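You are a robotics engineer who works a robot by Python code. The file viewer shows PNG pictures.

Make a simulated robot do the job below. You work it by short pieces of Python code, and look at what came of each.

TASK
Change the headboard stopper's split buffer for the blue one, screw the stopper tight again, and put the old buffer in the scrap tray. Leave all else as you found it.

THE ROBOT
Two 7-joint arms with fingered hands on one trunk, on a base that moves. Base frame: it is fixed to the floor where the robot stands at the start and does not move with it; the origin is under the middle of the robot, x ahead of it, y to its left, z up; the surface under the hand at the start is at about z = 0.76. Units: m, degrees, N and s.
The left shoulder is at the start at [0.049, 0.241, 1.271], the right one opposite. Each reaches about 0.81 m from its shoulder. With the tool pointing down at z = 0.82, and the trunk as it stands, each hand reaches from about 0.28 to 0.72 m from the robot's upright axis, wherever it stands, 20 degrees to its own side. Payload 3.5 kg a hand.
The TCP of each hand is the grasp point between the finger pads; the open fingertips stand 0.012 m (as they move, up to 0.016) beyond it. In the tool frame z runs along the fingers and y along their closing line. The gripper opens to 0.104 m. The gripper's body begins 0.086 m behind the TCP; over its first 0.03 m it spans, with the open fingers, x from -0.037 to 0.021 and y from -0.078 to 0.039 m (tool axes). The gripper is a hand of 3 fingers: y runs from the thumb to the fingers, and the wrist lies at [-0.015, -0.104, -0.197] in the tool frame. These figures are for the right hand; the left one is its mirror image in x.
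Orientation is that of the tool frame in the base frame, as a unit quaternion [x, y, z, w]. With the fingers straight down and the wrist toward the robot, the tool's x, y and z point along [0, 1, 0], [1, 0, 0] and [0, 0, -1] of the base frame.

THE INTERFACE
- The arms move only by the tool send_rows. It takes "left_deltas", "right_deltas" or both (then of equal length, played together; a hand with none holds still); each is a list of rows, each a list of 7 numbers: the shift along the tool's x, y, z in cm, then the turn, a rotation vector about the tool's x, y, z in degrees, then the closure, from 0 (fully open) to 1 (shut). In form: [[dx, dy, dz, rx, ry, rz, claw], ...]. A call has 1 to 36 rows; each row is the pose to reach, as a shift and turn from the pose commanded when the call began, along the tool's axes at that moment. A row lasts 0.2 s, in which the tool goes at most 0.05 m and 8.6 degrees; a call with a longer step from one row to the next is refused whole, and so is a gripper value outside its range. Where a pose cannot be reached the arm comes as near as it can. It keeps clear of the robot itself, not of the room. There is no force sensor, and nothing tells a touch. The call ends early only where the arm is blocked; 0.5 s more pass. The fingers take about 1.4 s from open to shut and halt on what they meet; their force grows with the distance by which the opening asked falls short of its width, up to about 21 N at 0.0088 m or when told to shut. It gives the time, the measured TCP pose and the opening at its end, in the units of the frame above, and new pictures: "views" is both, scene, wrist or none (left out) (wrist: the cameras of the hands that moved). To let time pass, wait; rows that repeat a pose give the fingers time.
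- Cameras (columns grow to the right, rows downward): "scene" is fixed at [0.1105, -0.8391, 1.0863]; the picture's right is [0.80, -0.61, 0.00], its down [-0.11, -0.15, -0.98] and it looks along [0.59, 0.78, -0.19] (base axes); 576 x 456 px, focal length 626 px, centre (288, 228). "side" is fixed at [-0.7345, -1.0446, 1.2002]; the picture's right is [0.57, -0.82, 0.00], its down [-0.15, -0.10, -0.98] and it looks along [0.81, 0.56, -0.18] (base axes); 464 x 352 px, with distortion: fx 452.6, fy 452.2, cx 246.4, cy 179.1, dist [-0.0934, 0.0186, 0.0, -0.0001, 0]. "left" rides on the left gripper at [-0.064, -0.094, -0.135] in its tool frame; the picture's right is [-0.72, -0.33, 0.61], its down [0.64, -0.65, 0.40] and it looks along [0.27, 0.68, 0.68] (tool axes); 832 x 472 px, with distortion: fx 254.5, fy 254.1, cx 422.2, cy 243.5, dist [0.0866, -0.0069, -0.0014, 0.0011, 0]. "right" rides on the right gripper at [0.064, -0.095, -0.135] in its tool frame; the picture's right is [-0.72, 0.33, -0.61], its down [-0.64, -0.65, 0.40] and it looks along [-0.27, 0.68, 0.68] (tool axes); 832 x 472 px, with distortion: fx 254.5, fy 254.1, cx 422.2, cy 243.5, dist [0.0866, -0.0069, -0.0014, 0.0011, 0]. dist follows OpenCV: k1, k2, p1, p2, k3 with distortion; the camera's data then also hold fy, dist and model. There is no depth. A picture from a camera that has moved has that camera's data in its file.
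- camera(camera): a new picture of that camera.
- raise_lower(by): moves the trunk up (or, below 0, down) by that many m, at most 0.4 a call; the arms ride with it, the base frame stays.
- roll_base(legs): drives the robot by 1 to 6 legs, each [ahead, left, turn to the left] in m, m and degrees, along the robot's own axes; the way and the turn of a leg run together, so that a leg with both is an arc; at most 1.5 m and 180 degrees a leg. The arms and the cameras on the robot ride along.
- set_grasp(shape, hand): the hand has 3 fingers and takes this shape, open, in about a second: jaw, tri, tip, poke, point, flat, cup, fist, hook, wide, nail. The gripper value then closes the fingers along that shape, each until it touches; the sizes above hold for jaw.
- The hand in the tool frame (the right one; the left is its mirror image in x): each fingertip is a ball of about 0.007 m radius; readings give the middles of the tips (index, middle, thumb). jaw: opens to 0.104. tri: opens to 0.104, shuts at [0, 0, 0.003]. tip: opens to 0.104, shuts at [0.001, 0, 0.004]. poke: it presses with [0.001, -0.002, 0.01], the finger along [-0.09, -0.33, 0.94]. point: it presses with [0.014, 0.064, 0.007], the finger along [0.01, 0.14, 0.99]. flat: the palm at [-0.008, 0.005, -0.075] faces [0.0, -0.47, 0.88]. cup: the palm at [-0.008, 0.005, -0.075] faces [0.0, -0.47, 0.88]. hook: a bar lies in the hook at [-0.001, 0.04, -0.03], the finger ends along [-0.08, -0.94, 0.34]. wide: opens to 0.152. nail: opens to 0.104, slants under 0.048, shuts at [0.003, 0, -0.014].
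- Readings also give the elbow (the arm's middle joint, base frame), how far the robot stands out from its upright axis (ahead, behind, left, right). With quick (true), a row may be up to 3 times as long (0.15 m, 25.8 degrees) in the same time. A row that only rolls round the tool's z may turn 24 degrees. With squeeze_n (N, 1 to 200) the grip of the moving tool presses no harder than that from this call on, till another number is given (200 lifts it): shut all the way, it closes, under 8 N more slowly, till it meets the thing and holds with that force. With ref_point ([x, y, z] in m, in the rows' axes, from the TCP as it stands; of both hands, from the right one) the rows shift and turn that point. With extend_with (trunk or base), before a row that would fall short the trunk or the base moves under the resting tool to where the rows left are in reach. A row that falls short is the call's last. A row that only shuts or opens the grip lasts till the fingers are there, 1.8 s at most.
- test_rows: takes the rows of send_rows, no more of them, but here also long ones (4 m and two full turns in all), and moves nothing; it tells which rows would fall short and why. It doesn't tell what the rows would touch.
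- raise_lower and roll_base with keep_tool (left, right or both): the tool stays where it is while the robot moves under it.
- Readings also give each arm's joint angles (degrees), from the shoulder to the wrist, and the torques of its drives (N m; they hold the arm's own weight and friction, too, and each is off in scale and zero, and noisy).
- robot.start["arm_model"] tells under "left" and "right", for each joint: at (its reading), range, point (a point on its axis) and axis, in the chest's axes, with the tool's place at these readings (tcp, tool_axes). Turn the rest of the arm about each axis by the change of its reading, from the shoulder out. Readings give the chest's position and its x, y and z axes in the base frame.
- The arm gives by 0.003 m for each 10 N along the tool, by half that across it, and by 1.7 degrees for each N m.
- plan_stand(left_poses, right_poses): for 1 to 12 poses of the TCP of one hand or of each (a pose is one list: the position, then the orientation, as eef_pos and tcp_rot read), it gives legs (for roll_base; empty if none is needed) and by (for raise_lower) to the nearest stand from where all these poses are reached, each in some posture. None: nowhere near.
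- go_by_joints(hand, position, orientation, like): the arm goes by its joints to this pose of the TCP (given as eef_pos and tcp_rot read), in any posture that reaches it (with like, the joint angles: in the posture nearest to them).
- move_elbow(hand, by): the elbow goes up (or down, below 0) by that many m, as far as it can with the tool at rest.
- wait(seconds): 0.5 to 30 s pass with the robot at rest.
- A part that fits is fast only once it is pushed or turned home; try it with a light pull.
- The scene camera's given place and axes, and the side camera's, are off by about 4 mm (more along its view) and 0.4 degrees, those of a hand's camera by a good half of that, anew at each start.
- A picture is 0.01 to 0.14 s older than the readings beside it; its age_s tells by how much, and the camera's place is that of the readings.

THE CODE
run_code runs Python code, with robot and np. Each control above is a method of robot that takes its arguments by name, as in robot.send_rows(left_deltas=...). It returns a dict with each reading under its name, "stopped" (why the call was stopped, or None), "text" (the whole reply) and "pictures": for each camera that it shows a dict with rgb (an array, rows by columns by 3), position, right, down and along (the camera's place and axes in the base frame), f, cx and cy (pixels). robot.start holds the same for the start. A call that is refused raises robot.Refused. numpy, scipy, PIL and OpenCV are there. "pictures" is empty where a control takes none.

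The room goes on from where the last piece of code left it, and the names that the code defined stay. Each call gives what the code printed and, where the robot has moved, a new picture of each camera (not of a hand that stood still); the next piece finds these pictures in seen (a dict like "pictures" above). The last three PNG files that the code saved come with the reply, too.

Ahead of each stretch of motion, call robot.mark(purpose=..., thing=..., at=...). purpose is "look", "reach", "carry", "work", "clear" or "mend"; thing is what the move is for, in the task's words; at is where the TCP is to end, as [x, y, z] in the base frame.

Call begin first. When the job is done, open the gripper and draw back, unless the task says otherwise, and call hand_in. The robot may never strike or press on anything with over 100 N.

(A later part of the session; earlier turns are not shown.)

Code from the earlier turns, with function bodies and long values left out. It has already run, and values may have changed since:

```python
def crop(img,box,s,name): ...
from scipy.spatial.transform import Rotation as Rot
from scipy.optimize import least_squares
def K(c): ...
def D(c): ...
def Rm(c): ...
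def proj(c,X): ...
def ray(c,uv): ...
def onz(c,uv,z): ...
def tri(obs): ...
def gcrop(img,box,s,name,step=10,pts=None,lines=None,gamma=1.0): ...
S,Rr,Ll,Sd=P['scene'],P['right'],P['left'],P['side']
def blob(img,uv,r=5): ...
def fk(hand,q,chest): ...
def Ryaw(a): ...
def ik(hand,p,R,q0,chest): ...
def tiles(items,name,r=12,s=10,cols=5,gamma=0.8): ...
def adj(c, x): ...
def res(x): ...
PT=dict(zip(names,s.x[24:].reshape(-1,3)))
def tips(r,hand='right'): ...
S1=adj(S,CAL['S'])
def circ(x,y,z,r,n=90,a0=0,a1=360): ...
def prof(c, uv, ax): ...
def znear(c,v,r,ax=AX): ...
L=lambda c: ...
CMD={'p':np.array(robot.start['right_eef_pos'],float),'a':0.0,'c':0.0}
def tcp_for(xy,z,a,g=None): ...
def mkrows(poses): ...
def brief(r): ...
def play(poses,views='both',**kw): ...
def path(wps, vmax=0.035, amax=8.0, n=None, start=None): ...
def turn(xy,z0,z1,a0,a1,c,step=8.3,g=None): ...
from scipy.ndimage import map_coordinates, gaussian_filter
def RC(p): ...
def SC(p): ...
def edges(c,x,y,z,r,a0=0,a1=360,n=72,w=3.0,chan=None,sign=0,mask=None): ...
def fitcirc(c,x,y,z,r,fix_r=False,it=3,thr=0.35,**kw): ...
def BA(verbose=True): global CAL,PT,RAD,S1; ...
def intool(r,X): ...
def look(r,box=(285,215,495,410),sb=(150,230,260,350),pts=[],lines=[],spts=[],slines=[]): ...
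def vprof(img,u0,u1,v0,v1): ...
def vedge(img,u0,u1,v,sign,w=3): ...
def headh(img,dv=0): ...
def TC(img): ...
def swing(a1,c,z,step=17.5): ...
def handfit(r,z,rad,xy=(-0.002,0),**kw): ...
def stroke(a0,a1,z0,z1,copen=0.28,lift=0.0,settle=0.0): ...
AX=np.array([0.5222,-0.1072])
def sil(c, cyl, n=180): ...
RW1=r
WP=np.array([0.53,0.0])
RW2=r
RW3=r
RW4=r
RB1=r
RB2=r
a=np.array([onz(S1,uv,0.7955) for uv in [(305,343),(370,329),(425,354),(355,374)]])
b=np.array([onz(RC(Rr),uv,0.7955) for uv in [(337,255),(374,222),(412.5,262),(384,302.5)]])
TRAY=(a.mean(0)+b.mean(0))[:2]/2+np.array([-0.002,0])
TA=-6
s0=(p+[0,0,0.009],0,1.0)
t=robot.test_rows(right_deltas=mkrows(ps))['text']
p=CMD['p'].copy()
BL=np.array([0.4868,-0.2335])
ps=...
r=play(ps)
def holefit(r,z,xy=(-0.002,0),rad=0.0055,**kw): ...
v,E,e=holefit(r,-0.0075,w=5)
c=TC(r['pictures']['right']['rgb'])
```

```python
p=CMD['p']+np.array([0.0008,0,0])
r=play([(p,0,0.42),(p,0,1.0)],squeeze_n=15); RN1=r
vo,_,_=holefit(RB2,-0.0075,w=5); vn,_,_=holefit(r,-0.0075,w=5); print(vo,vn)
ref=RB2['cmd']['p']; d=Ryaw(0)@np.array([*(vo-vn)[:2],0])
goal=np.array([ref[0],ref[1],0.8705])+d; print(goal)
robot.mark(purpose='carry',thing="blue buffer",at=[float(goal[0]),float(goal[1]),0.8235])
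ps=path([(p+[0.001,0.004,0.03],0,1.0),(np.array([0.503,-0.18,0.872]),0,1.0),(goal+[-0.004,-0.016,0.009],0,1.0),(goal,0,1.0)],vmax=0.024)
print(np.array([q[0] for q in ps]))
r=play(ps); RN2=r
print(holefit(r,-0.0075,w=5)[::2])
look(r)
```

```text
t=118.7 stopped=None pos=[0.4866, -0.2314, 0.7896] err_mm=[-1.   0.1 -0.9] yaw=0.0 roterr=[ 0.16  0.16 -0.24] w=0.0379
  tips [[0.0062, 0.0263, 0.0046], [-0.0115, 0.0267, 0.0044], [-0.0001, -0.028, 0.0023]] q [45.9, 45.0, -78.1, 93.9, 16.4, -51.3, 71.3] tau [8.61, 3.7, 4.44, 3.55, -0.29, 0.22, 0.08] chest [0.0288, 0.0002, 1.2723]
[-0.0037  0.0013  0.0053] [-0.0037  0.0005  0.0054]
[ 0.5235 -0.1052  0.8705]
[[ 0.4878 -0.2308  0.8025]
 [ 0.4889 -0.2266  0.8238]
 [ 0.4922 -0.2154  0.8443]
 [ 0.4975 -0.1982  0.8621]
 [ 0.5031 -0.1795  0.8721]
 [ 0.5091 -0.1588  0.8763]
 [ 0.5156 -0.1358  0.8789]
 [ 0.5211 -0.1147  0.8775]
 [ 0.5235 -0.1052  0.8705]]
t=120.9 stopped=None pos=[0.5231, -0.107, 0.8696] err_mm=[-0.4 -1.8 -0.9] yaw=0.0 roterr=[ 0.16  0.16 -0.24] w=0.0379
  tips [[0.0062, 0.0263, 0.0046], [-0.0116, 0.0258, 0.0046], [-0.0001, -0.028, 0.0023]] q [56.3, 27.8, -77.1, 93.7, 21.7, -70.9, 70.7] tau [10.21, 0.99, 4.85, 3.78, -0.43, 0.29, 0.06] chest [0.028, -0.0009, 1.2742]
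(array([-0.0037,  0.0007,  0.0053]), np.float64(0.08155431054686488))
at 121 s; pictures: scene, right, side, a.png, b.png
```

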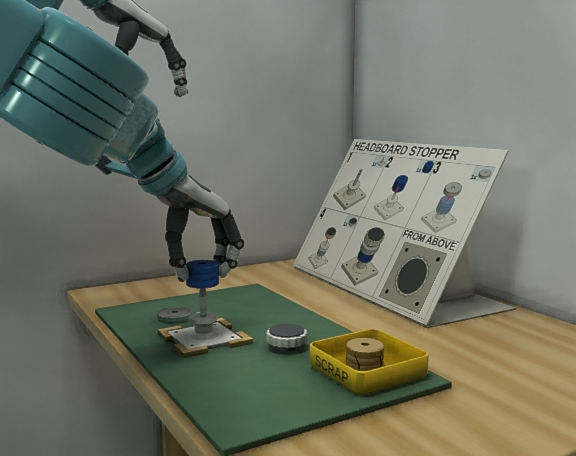

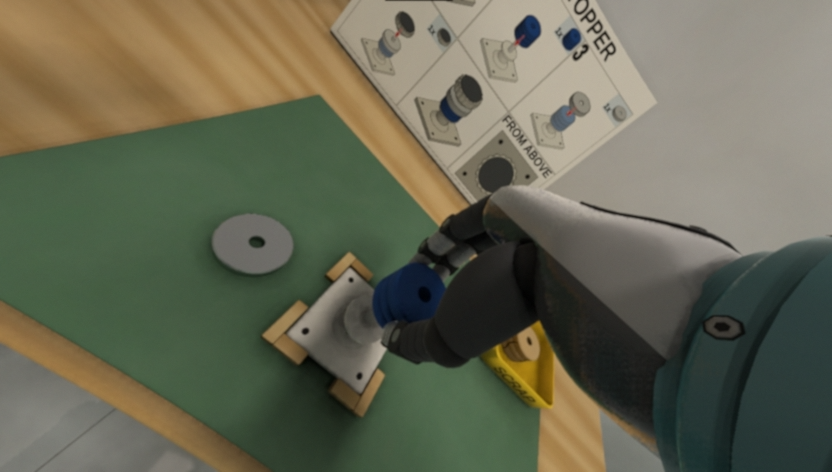

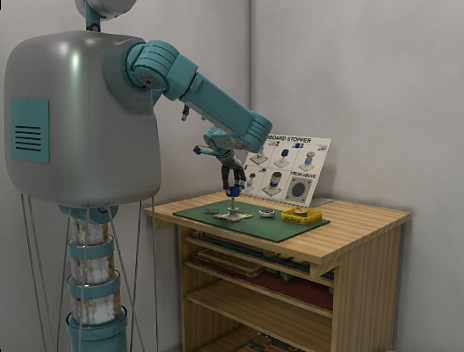

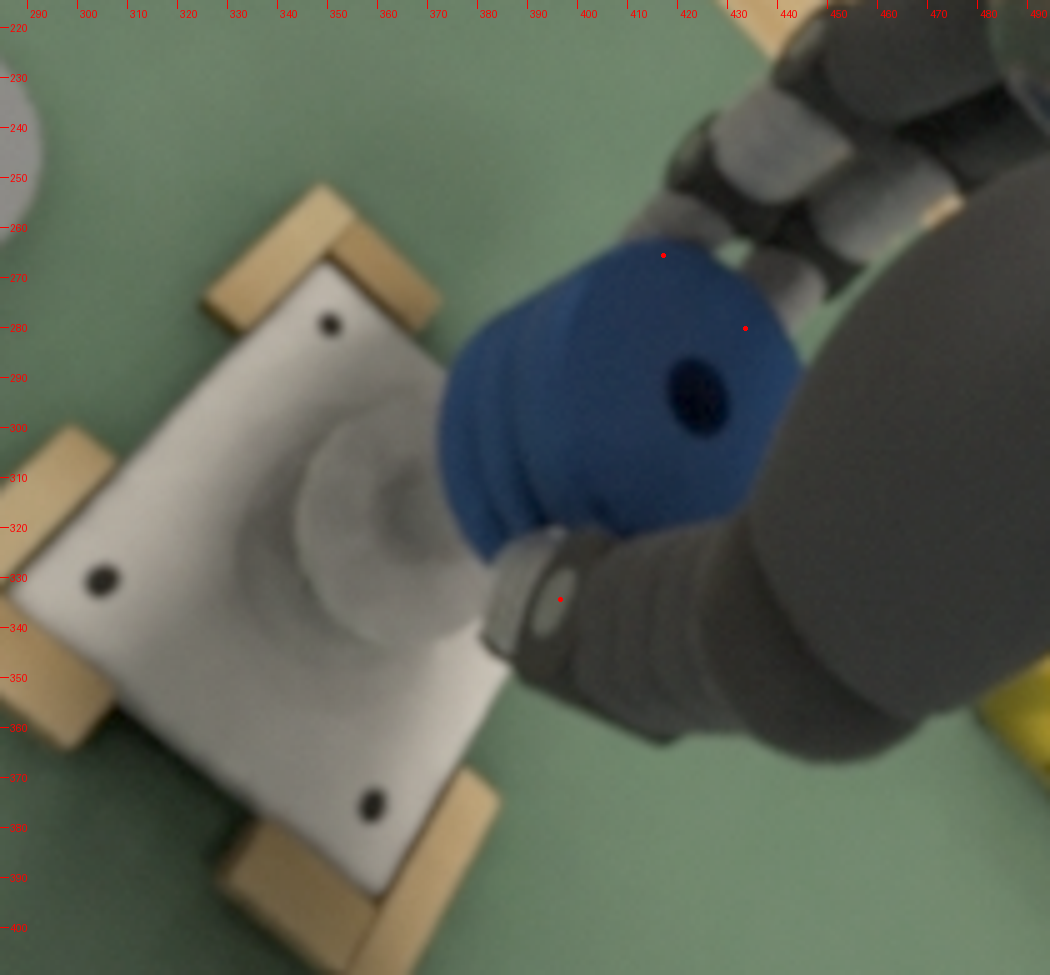

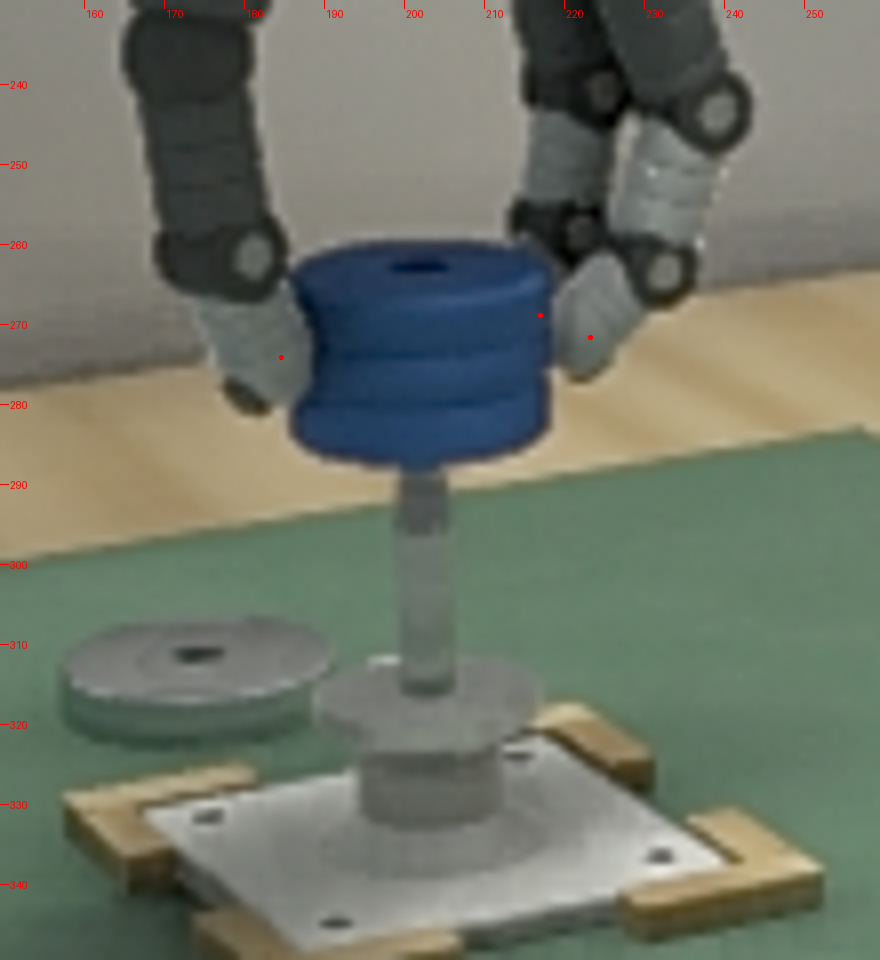

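```python
def holes(r,guessz=None):
    c=TC(r['pictures']['right']['rgb']); out={}
    for k in 'ABCD':
        X=intool(r,PT[k]+[0,-0.001,0]); uv=proj(c,X)[0]
        g=gaussian_filter(c['rgb'].astype(float).mean(2),1.2); u,v=int(round(uv[0])),int(round(uv[1]))
        w=g[v-5:v+6,u-5:u+6]; j,i=np.unravel_index(np.argmin(w),w.shape); uv=np.array([u-5+i,v-5+j])
        ring=np.array([g[uv[1]+int(round(5.5*np.sin(t))),uv[0]+int(round(5.5*np.cos(t)))] for t in np.linspace(0,6.28,12)])
        if np.percentile(ring,20)>1.6*w.min() and np.percentile(ring,20)>60:
            for _ in range(2): uv=blob(c['rgb'],uv,5)
            out[k]=uv
    return out
def platepose(r,z=None):
    c=TC(r['pictures']['right']['rgb']); hs=holes(r)
    R=Ryaw(r['cmd']['a']); loc={'A':(-.03,.03),'B':(-.03,-.03),'C':(.03,-.03),'D':(.03,.03)}
    def f(x):
        Q=Rot.from_euler('z',x[3]).as_matrix(); zz=x[2] if z is None else z
        return np.concatenate([proj(c,np.array([x[0],x[1],zz])+R.T@Q@np.array([*loc[k],0]))[0]-uv for k,uv in hs.items()]+[[0 if z is None else x[2]-z]])
    s=least_squares(f,[0,0,r['right_eef_pos'][2]-0.7775,-0.12],x_scale=1e-3)
    return s.x,list(hs),abs(s.fun).max()
for nme,q in [('RW1',RW1),('RW2',RW2),('RB1',RB1),('RB2',RB2),('RN2',RN2)]:
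    x,ks,e=platepose(q); x2,_,e2=platepose(q,q['cmd']['p'][2]-0.7782)
    print(nme,(x[:3]*1000).round(2),np.degrees(x[3]).round(2),ks,round(e,2),'cmd',q['cmd']['p'],'plate z',round(q['cmd']['p'][2]-x[2],4),'| fixed z',(x2[:3]*1000).round(2),round(e2,2))
def uedge(img,v0,v1,u,chan,sign,w=3):
    u0=int(round(u))-w-2; g=(img[v0:v1,u0:u0+2*w+5].astype(float)@np.array(chan,float)).mean(0); d=np.diff(g)*sign
    k=np.argmax(d[1:-1])+1; ww=np.clip(d[k-1:k+2],0,None); return u0+.5+(ww*np.arange(k-1,k+2)).sum()/ww.sum()
im=RN2['pictures']['scene']['rgb']
print('blue edges',uedge(im,281,284,185.7,(1,1,1),-1),uedge(im,279,282,218.4,(1,1,1),1),'hole',blob(im,(202,262.7),4))
print('stud',uedge(im,289,292,199,(1,1,1),-1),uedge(im,288,291,206,(1,1,1),1))
for q,ch in ((RB2,(1,0,-1)),(RN2,(-1,0,1))):
    c=TC(q['pictures']['right']['rgb'])
    v,E,e=fitcirc(c,-0.003,0.001,0.0205,0.0225,a0=-70,a1=25,chan=ch,sign=-1,fix_r=True); print('bottom',v*1000,e,len(E))
gcrop(c['rgb'],(355,245,460,350),10,'a.png',gamma=0.7,pts=E,lines=sil(c,[(v[0],v[1],-0.0075,0.0205,0.0225)]))
gcrop(im,(175,250,230,320),16,'b.png',gamma=0.7,step=5)
```

```text
RW1 [-2.75  0.11 61.21] -6.38 ['A', 'B', 'D'] 0.06 cmd [ 0.5222 -0.1052  0.8365] plate z 0.7753 | fixed z [-1.94 -0.95 58.3 ] 0.74
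RW2 [-2.58 -0.13 77.29] -6.32 ['A', 'B', 'D'] 0.05 cmd [ 0.5222 -0.1052  0.8525] plate z 0.7752 | fixed z [-1.81 -1.15 74.3 ] 0.7
RB1 [-2.44 -0.18 47.5 ] -6.35 ['A', 'B', 'D'] 0.09 cmd [ 0.5227 -0.1052  0.8235] plate z 0.776 | fixed z [-1.78 -1.04 45.3 ] 0.58
RB2 [-2.6  -0.51 83.55] -6.5 ['A', 'B', 'D'] 0.06 cmd [ 0.5227 -0.1052  0.8595] plate z 0.776 | fixed z [-2.03 -1.25 81.3 ] 0.47
RN2 [-2.74  0.24 95.24] -6.25 ['A', 'B', 'D'] 0.1 cmd [ 0.5235 -0.1052  0.8705] plate z 0.7753 | fixed z [-2.04 -0.7  92.3 ] 0.6
blue edges 185.62336244541484 218.3246913580247 hole [202.1228 262.5541]
stud 199.1963276836158 205.44502228826153
bottom [-2.54    0.0553 22.5   ] 0.24407982881469864 72
bottom [-2.7973  0.1807 22.5   ] 0.14761141461443889 72
at 121 s; pictures: a.png, b.png
```

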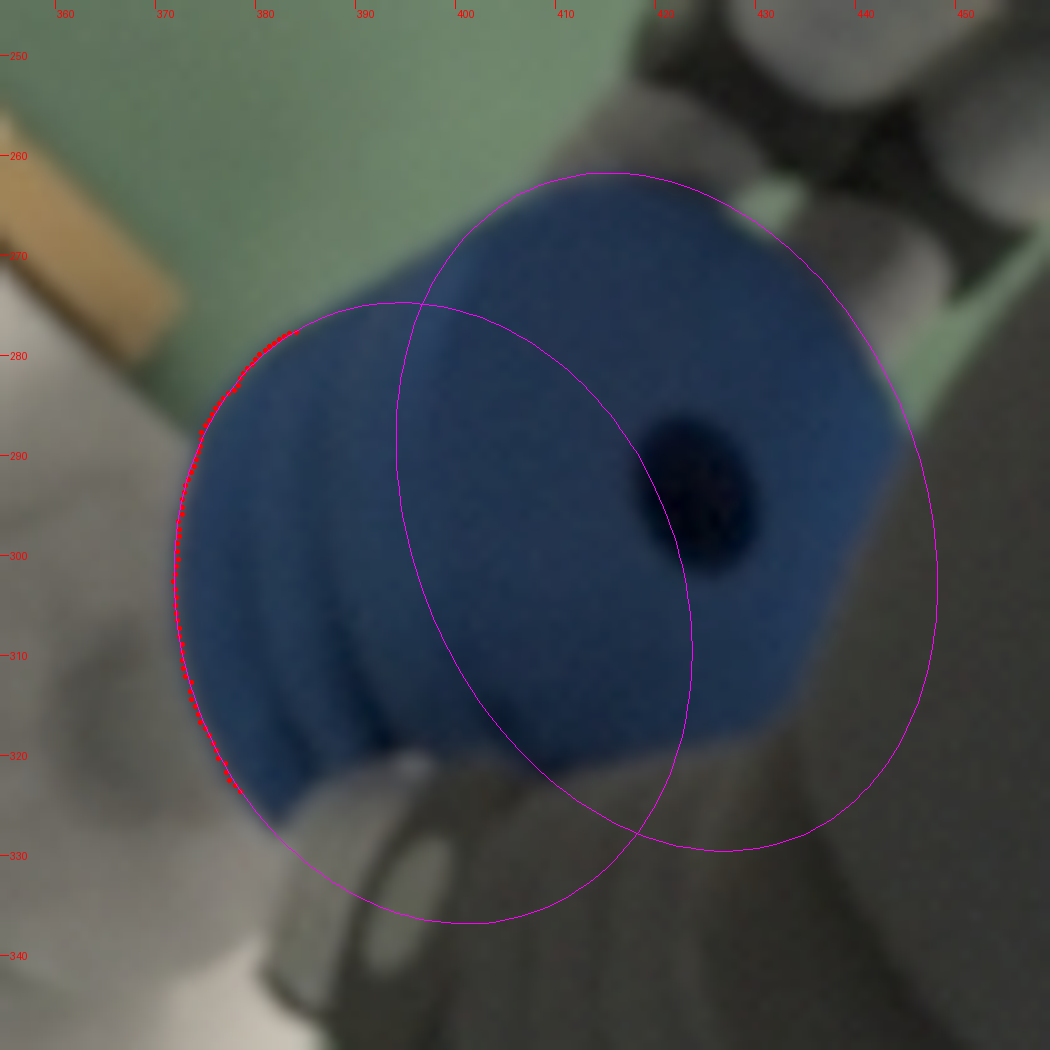

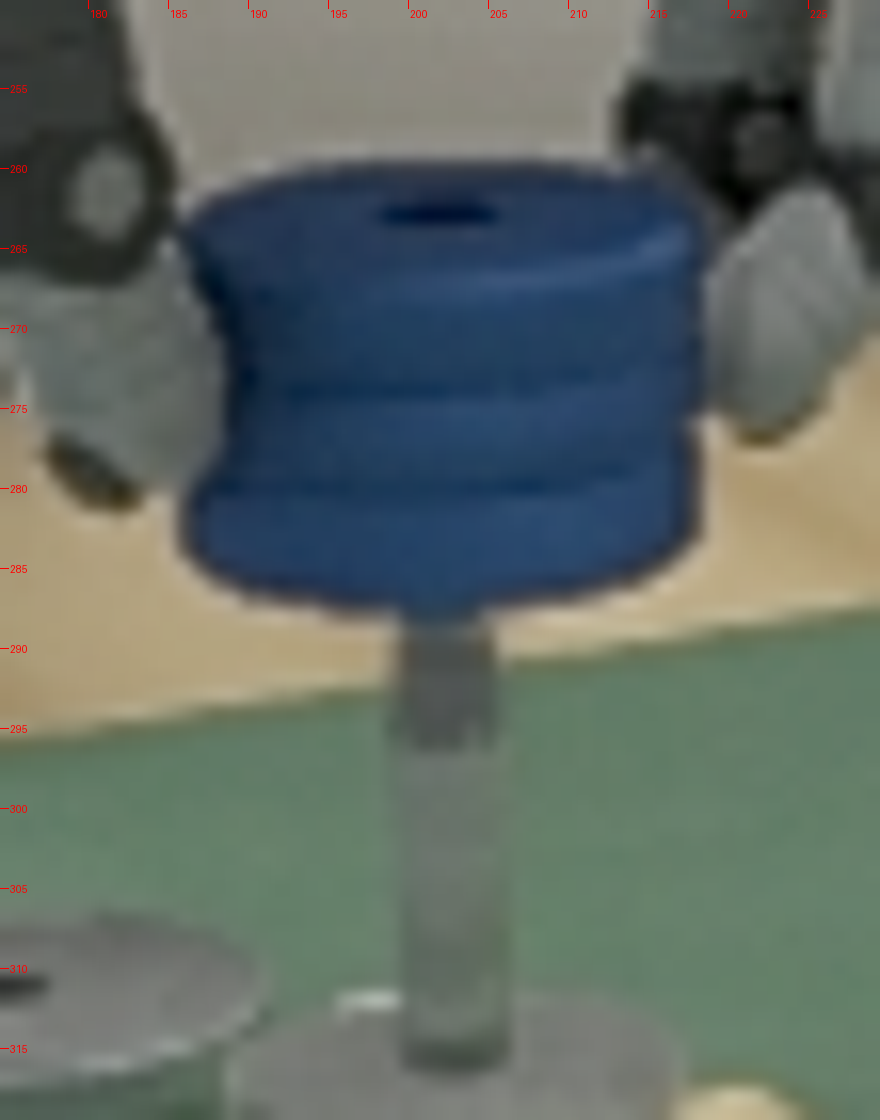

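```python
p=CMD['p']+np.array([0.0003,0,0]); 
r=play([(np.array([p[0],p[1],z]),0,1.0) for z in (0.8675,0.8645,0.8615,0.8585,0.855)]); RN3=r
x,ks,e=platepose(r); print((x[:3]*1000).round(2),ks,e,holefit(r,-0.0075,w=5)[0])
look(r)
```

```text
t=122.3 stopped=None pos=[0.5222, -0.1048, 0.8543] err_mm=[-1.6  0.4 -0.7] yaw=0.0 roterr=[ 0.16  0.16 -0.24] w=0.0379
  tips [[0.0062, 0.0263, 0.0046], [-0.0116, 0.0258, 0.0046], [-0.0001, -0.028, 0.0023]] q [55.0, 27.0, -77.4, 91.2, 20.4, -68.6, 70.8] tau [10.12, 0.56, 4.45, 3.75, -0.43, 0.26, 0.09] chest [0.028, -0.0009, 1.2742]
[-2.81 -0.98 79.74] ['A', 'B', 'D'] 0.09413711888407761 [-0.0036  0.0008  0.0053]
at 122 s; pictures: scene, right, side, a.png, b.png
```

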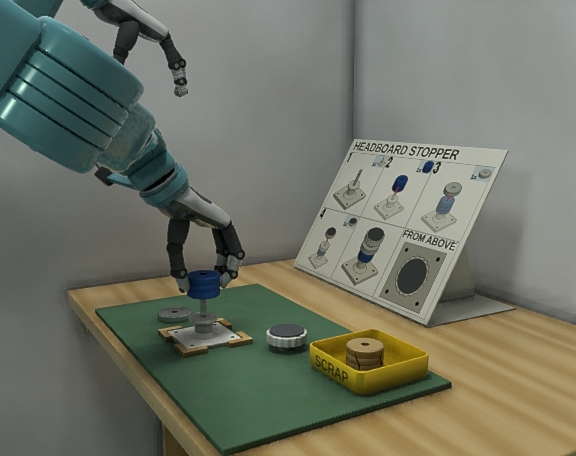

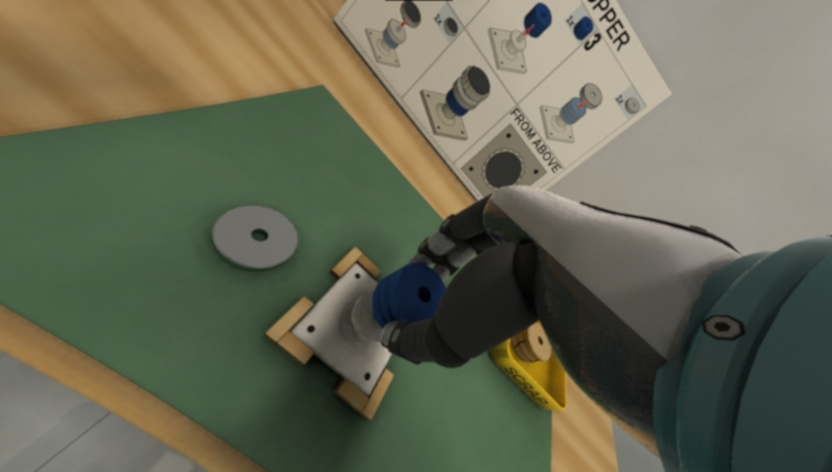

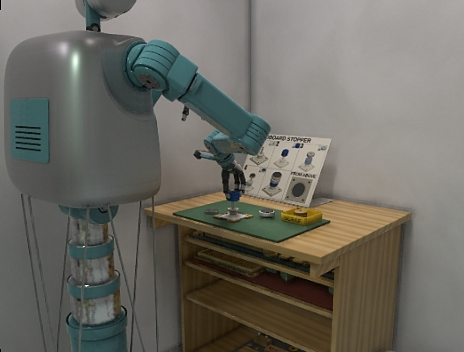

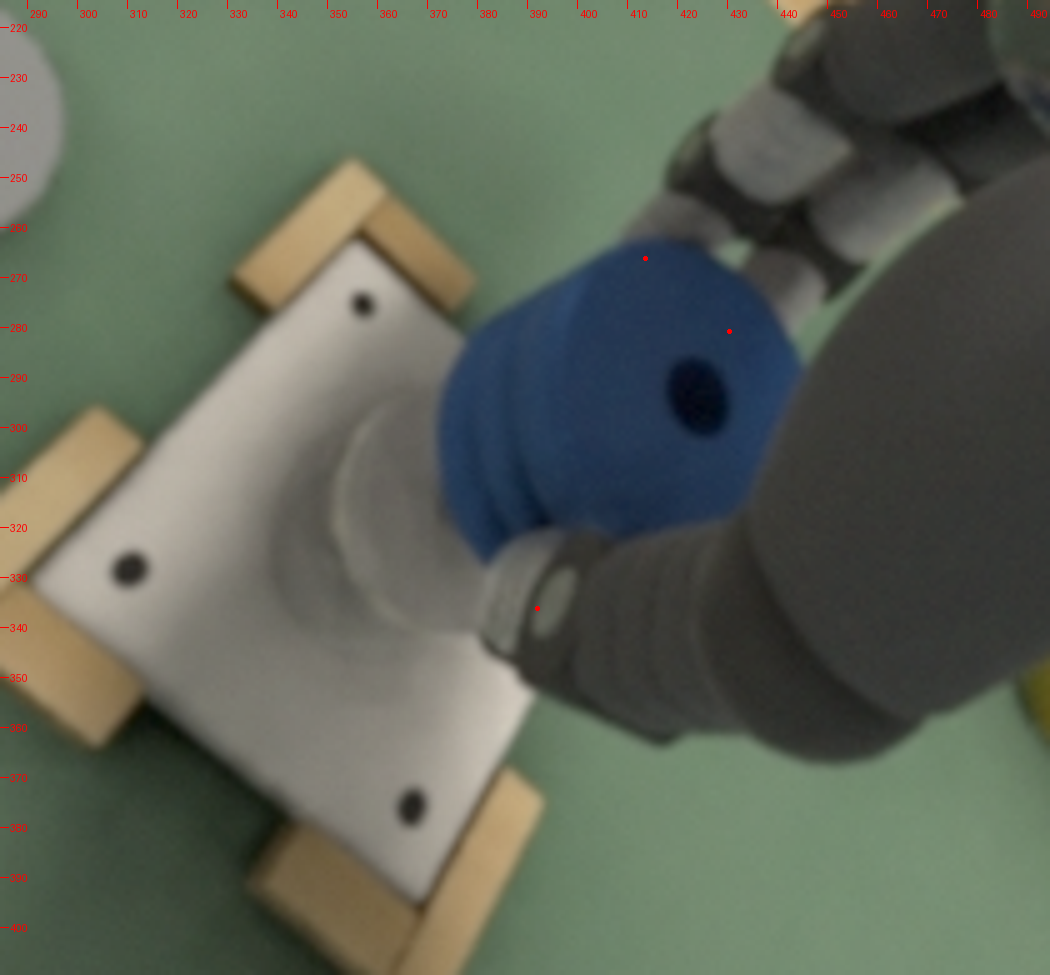

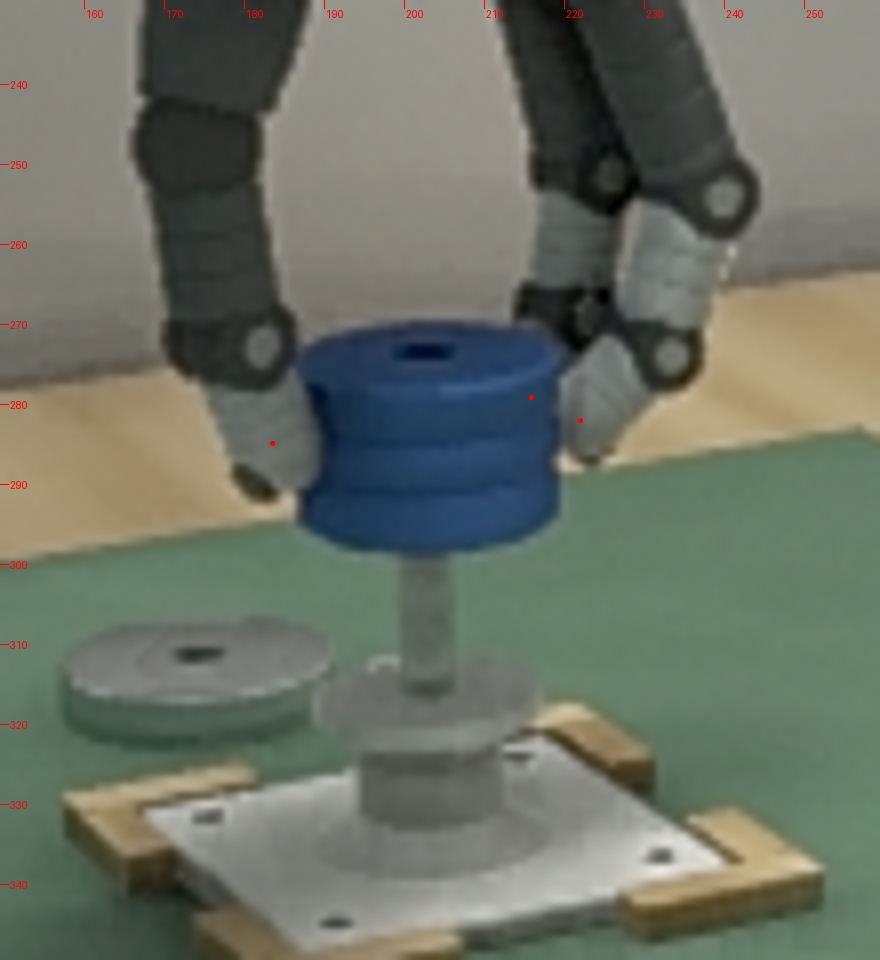

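```python
p=CMD['p']+np.array([-0.0005,0,0])
r=play([(np.array([p[0],p[1],z]),0,1.0) for z in (0.849,0.841,0.833,0.827,0.8228)]); RN4=r
x,ks,e=platepose(r); print((x[:3]*1000).round(2),ks,e)
look(r)
print(vedge(r['pictures']['scene']['rgb'],198,206,321,1), znear(S1,301.2,.0222))
```

```text
t=123.7 stopped=None pos=[0.5237, -0.1062, 0.8237] err_mm=[ 0.4 -1.   0.9] yaw=0.0 roterr=[ 0.08  0.08 -0.16] w=0.037
  tips [[0.0069, 0.0248, 0.0041], [-0.0116, 0.0258, 0.0046], [-0.0011, -0.0287, 0.0024]] q [52.4, 25.2, -78.2, 85.9, 17.4, -64.5, 71.2] tau [10.31, 0.19, 4.47, 4.06, -0.4, 0.11, 0.12] chest [0.028, -0.0009, 1.2742]
[-2.91 -0.83 47.83] ['A', 'B', 'D'] 0.1303320314215739
320.5 0.8304
at 124 s; pictures: scene, right, side, a.png, b.png
```

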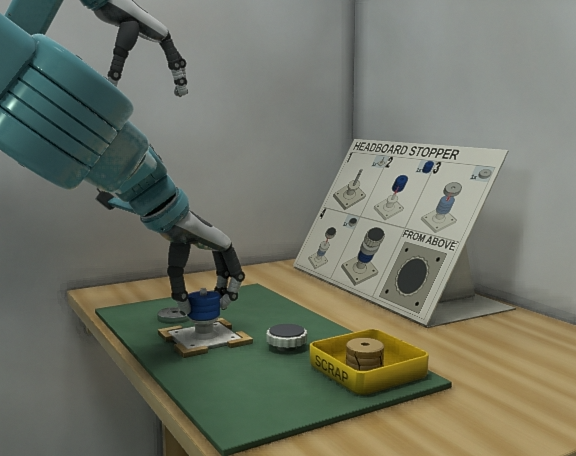

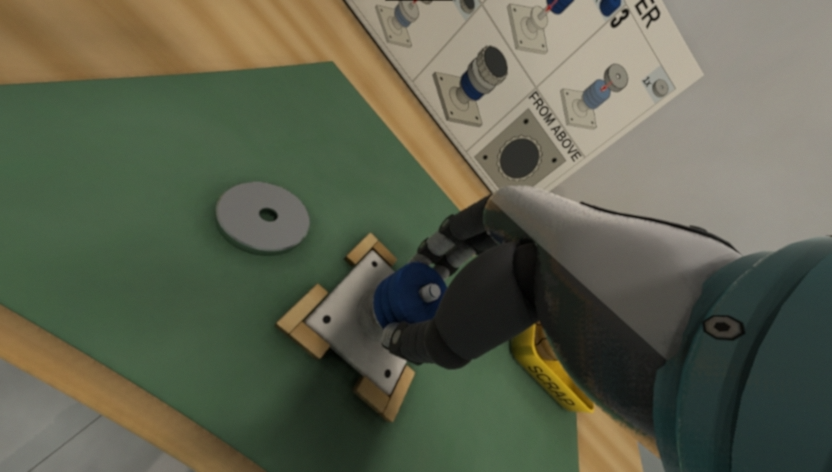

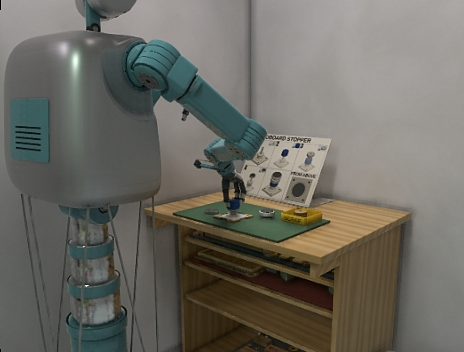

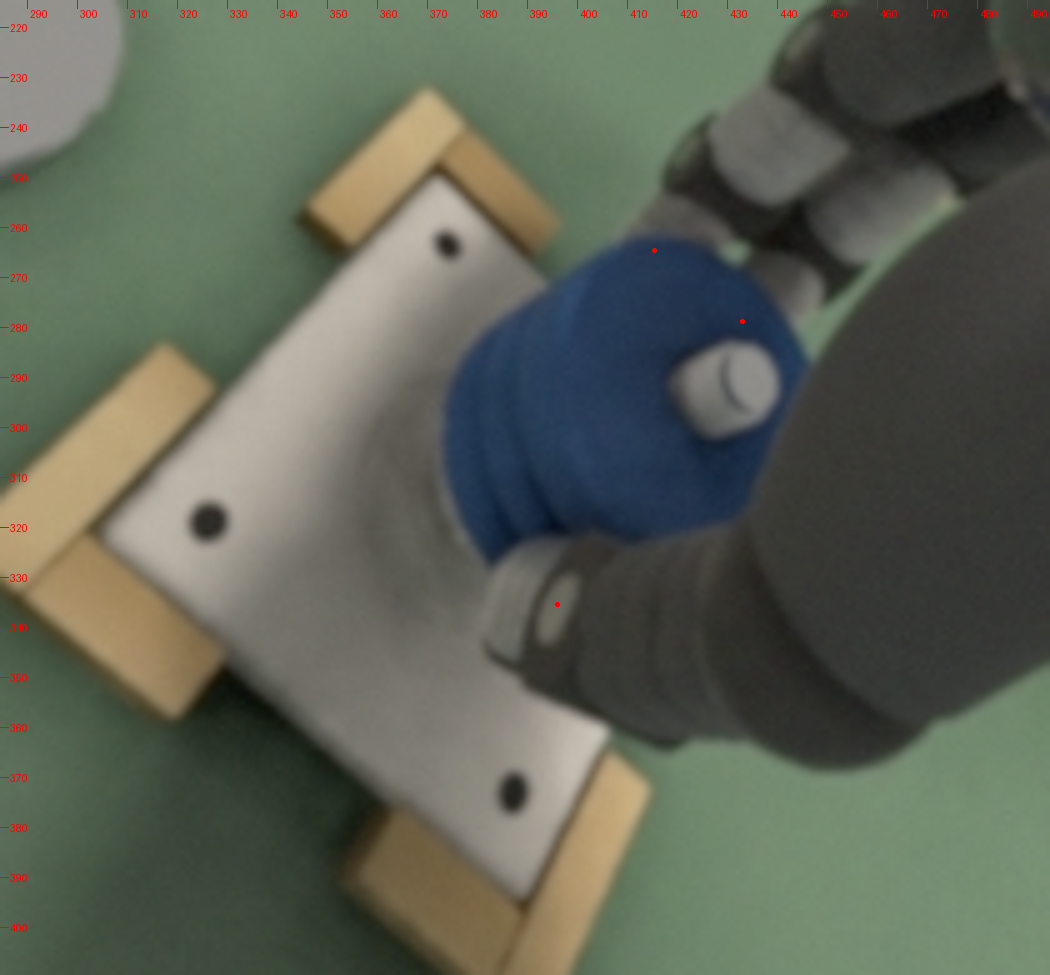

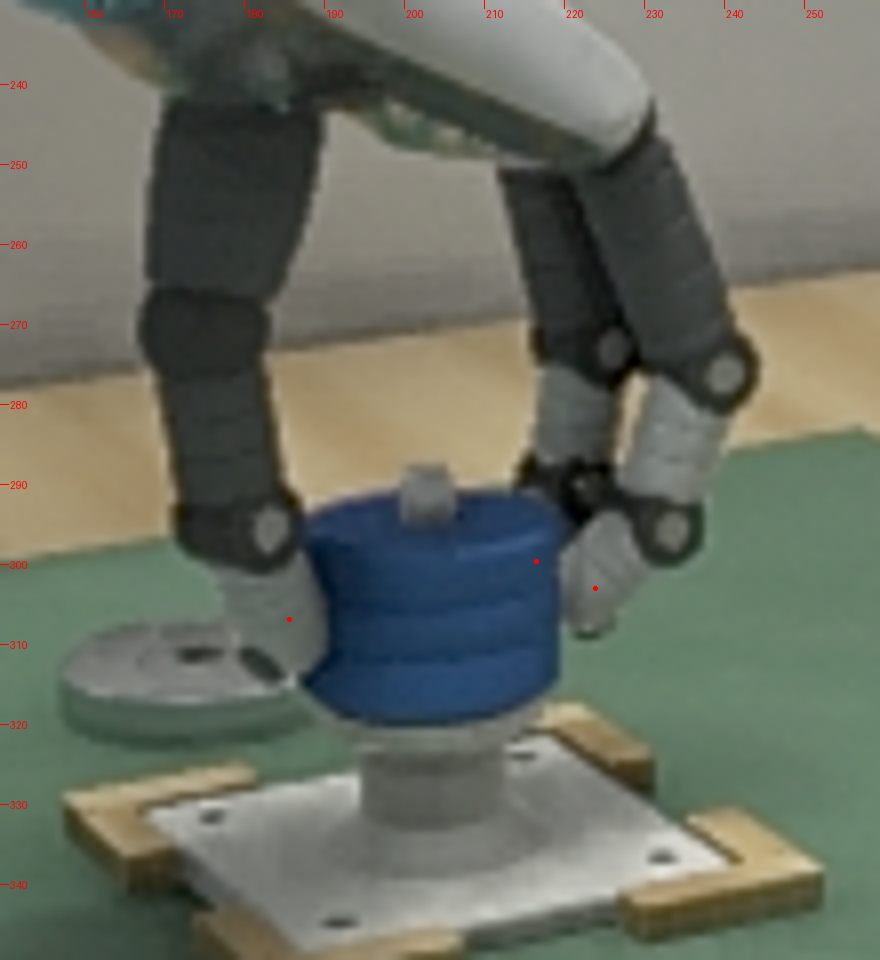

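```python
c=TC(r['pictures']['right']['rgb'])
zt=x[2]-0.002
g=onz(c,(268,214.5),zt); v,E,e=fitcirc(c,g[0],g[1],zt,0.0055,sign=1); 
wp=AX+(Ryaw(0)@np.array([v[0]-x[0],v[1]-x[1],0]))[:2]; print(v,e,wp)
print('held before',holefit(RW2,0.0,w=5)[0],holefit(RW3,0.0,w=5)[0],holefit(RW4,0.0,w=5)[0])
p=CMD['p'].copy()
robot.mark(purpose='clear',thing="blue buffer",at=[float(x) for x in p+[0,0,0.035]])
r=play([(p,0,0.36)]); RN5=r
WP2=(wp+WP)/2
robot.mark(purpose='reach',thing="washer",at=[float(x) for x in tcp_for(WP2,0.782,0)])
ps=path([(p+[0,0.002,0.028],0,0.34),(tcp_for([0.525,-0.065],0.860,0),0,0.31),(tcp_for(WP2+[-0.0005,-0.008],0.822,0),0,0.30),(tcp_for(WP2,0.796,0),0,0.30),(tcp_for(WP2,0.7822,0),0,0.30)],vmax=0.022)
print(np.array([q[0] for q in ps]))
r=play(ps); RW5=r
print(holefit(r,0.002,w=6)[::2])
look(r,sb=(120,260,240,360))
```

```text
[0.1052 0.0091 0.0053] 0.05398728966258702 [0.5322 0.0009]
held before [-0.002  -0.0016  0.0051] [-0.0023 -0.0018  0.005 ] [-0.0031 -0.0009  0.0049]
t=125.1 stopped=None pos=[0.5238, -0.1059, 0.8241] err_mm=[ 0.5 -0.7  1.3] yaw=0.0 roterr=[-0.08  0.08 -0.16] w=0.0653
  tips [[0.006, 0.039, 0.0044], [-0.0116, 0.0396, 0.004], [0.0, -0.0416, 0.0038]] q [52.4, 25.2, -78.1, 86.0, 17.4, -64.6, 71.2] tau [10.33, 1.02, 4.23, 3.98, -0.3, 0.18, 0.03] chest [0.028, -0.0009, 1.2742]
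[[ 0.5233 -0.1049  0.8355]
 [ 0.5233 -0.1028  0.8515]
 [ 0.5239 -0.0857  0.8576]
 [ 0.525  -0.0626  0.86  ]
 [ 0.5266 -0.0435  0.8551]
 [ 0.5286 -0.0248  0.8434]
 [ 0.5302 -0.01    0.8286]
 [ 0.5309 -0.001   0.8124]
 [ 0.5311  0.0025  0.7922]
 [ 0.5311  0.0025  0.7822]]
t=127.6 stopped=None pos=[0.5312, 0.0016, 0.7814] err_mm=[ 0.1 -0.9 -0.8] yaw=0.0 roterr=[ 0.    0.   -0.24] w=0.0737
  tips [[0.0058, 0.044, 0.0037], [-0.0112, 0.0431, 0.004], [0.0, -0.0438, 0.0033]] q [52.1, 3.2, -81.2, 60.6, 12.5, -59.9, 74.8] tau [9.53, -1.89, 2.87, 4.43, -0.19, 0.16, 0.11] chest [0.028, -0.001, 1.2737]
(array([-0.0028,  0.0001,  0.005 ]), np.float64(0.07172521188908909))
at 128 s; pictures: scene, right, side, a.png, b.png
```

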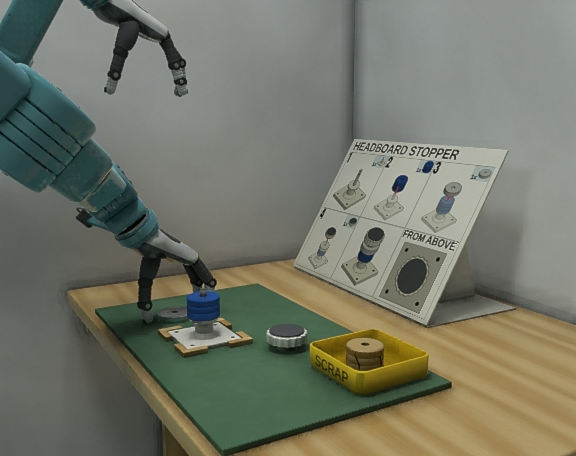

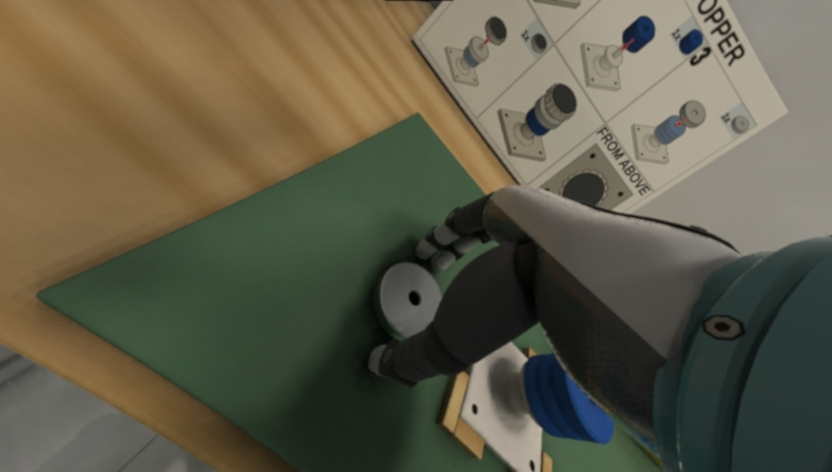

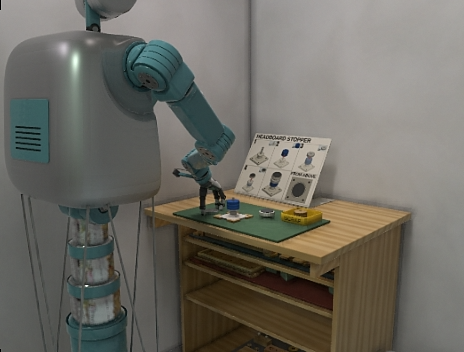

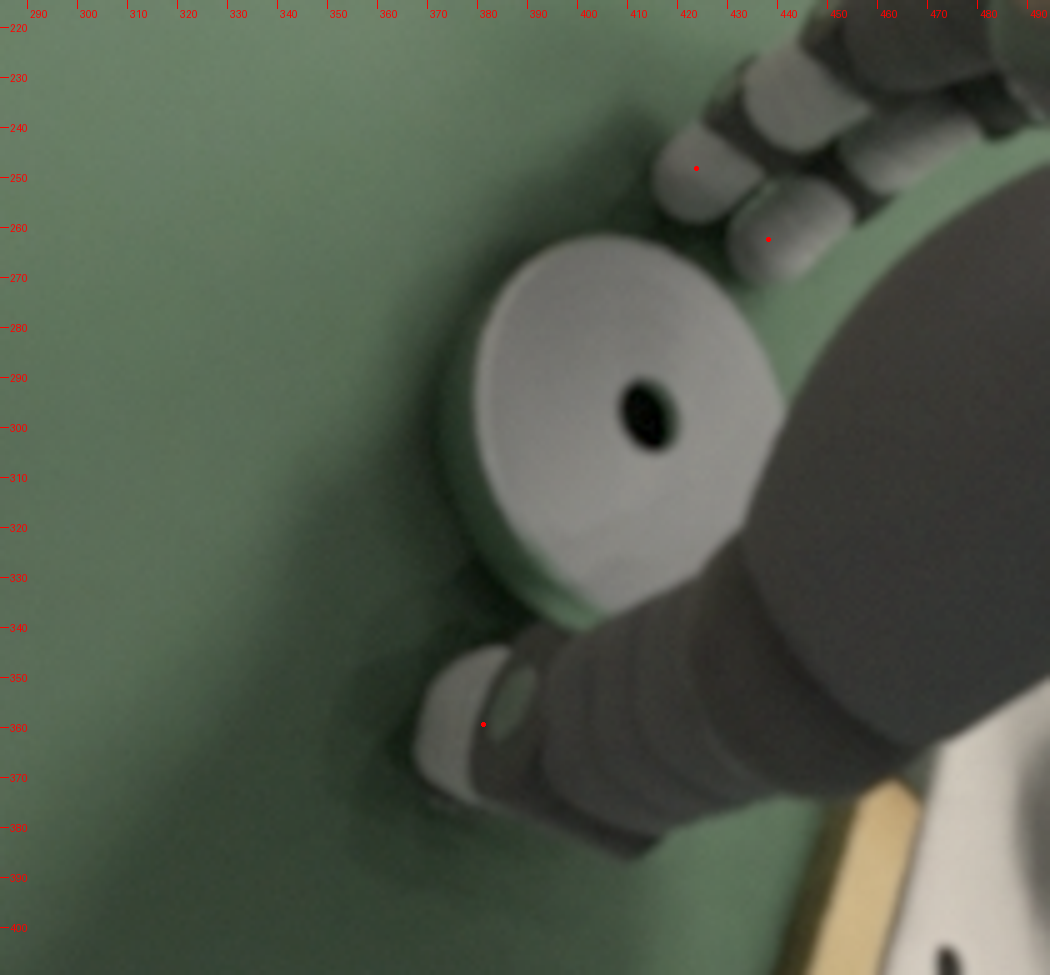

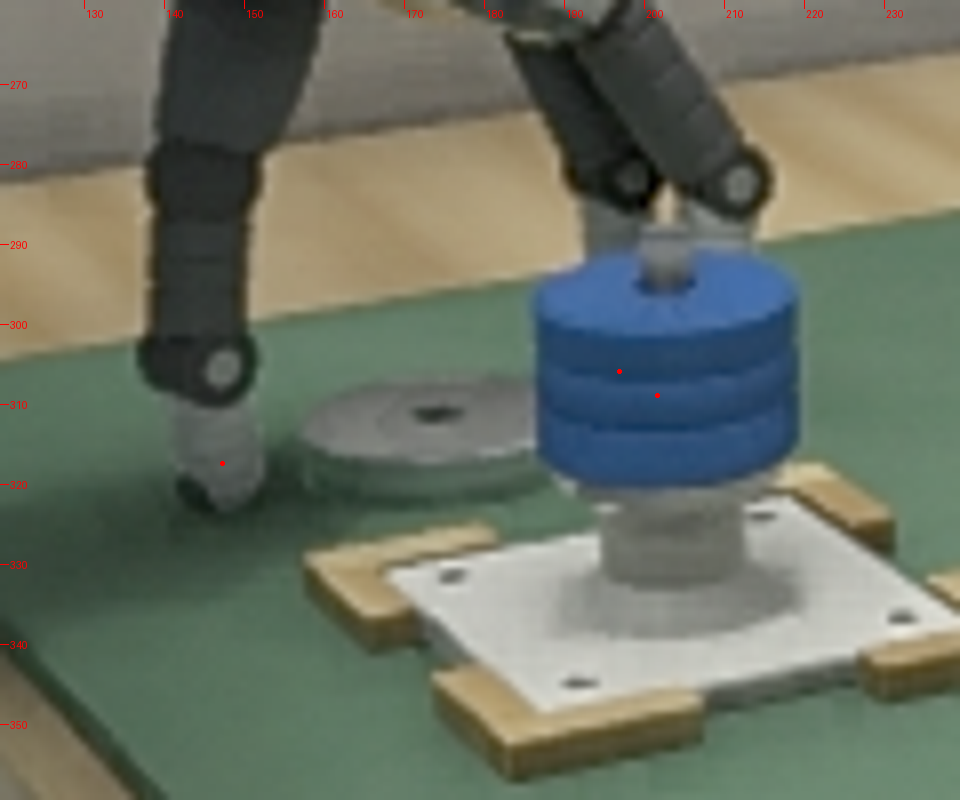

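```python
p=CMD['p']+np.array([0.0004,0,0.0004])
r=play([(p,0,0.36),(p,0,1.0)],squeeze_n=15); RW6=r
vo=holefit(RW2,0.0,w=5)[0]; vn=holefit(r,0.0,w=5)[0]; print(vo,vn)
assert 0.040<r['right_grip_width']<0.050
goal=np.array([0.5226,-0.1050,0.8535]); 
robot.mark(purpose='carry',thing="washer",at=[float(goal[0]),float(goal[1]),0.8365])
ps=path([(p+[0,-0.002,0.03],0,1.0),(np.array([0.527,-0.04,0.860]),0,1.0),(goal+[0.001,0.018,0.013],0,1.0),(goal+[0,0,0.008],0,1.0),(goal,0,1.0)],vmax=0.022)
print(np.array([q[0] for q in ps]))
r=play(ps); RW7=r
x,ks,e=platepose(r); print((x[:3]*1000).round(2),ks,e,holefit(r,0.0,w=5)[0])
look(r)
```

```text
t=130.2 stopped=None pos=[0.5313, 0.0016, 0.7816] err_mm=[-0.2 -0.9 -1. ] yaw=0.0 roterr=[ 0.    0.   -0.24] w=0.0453
  tips [[0.006, 0.0305, 0.004], [-0.0106, 0.0295, 0.0044], [0.0006, -0.0308, 0.0033]] q [52.1, 3.2, -81.2, 60.8, 12.6, -59.9, 74.8] tau [9.54, -1.95, 2.95, 3.99, -0.08, 0.11, 0.03] chest [0.0281, -0.0009, 1.2737]
[-0.002  -0.0016  0.0051] [-0.0006 -0.0017  0.0049]
[[ 0.5315  0.0022  0.7936]
 [ 0.5315  0.0003  0.8137]
 [ 0.5306 -0.0081  0.8331]
 [ 0.5287 -0.0238  0.8506]
 [ 0.5269 -0.041   0.8603]
 [ 0.5254 -0.0607  0.8643]
 [ 0.5239 -0.0825  0.8664]
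 [ 0.5226 -0.1044  0.8626]
 [ 0.5226 -0.105   0.8535]]
t=132.4 stopped=None pos=[0.5224, -0.1039, 0.8544] err_mm=[-0.2  1.1  0.9] yaw=0.0 roterr=[-0.08  0.08 -0.16] w=0.0433
  tips [[0.0062, 0.0282, 0.0036], [-0.0131, 0.0282, 0.0044], [-0.0012, -0.0315, 0.0035]] q [54.6, 26.9, -77.2, 91.3, 19.9, -69.0, 70.6] tau [10.0, 0.99, 4.35, 3.97, -0.37, 0.22, 0.12] chest [0.0281, -0.0008, 1.2743]
[-3.3   0.28 79.43] ['A', 'B', 'D'] 0.14439088706927805 [-0.0007 -0.0022  0.0049]
at 132 s; pictures: scene, right, side, a.png, b.png
```

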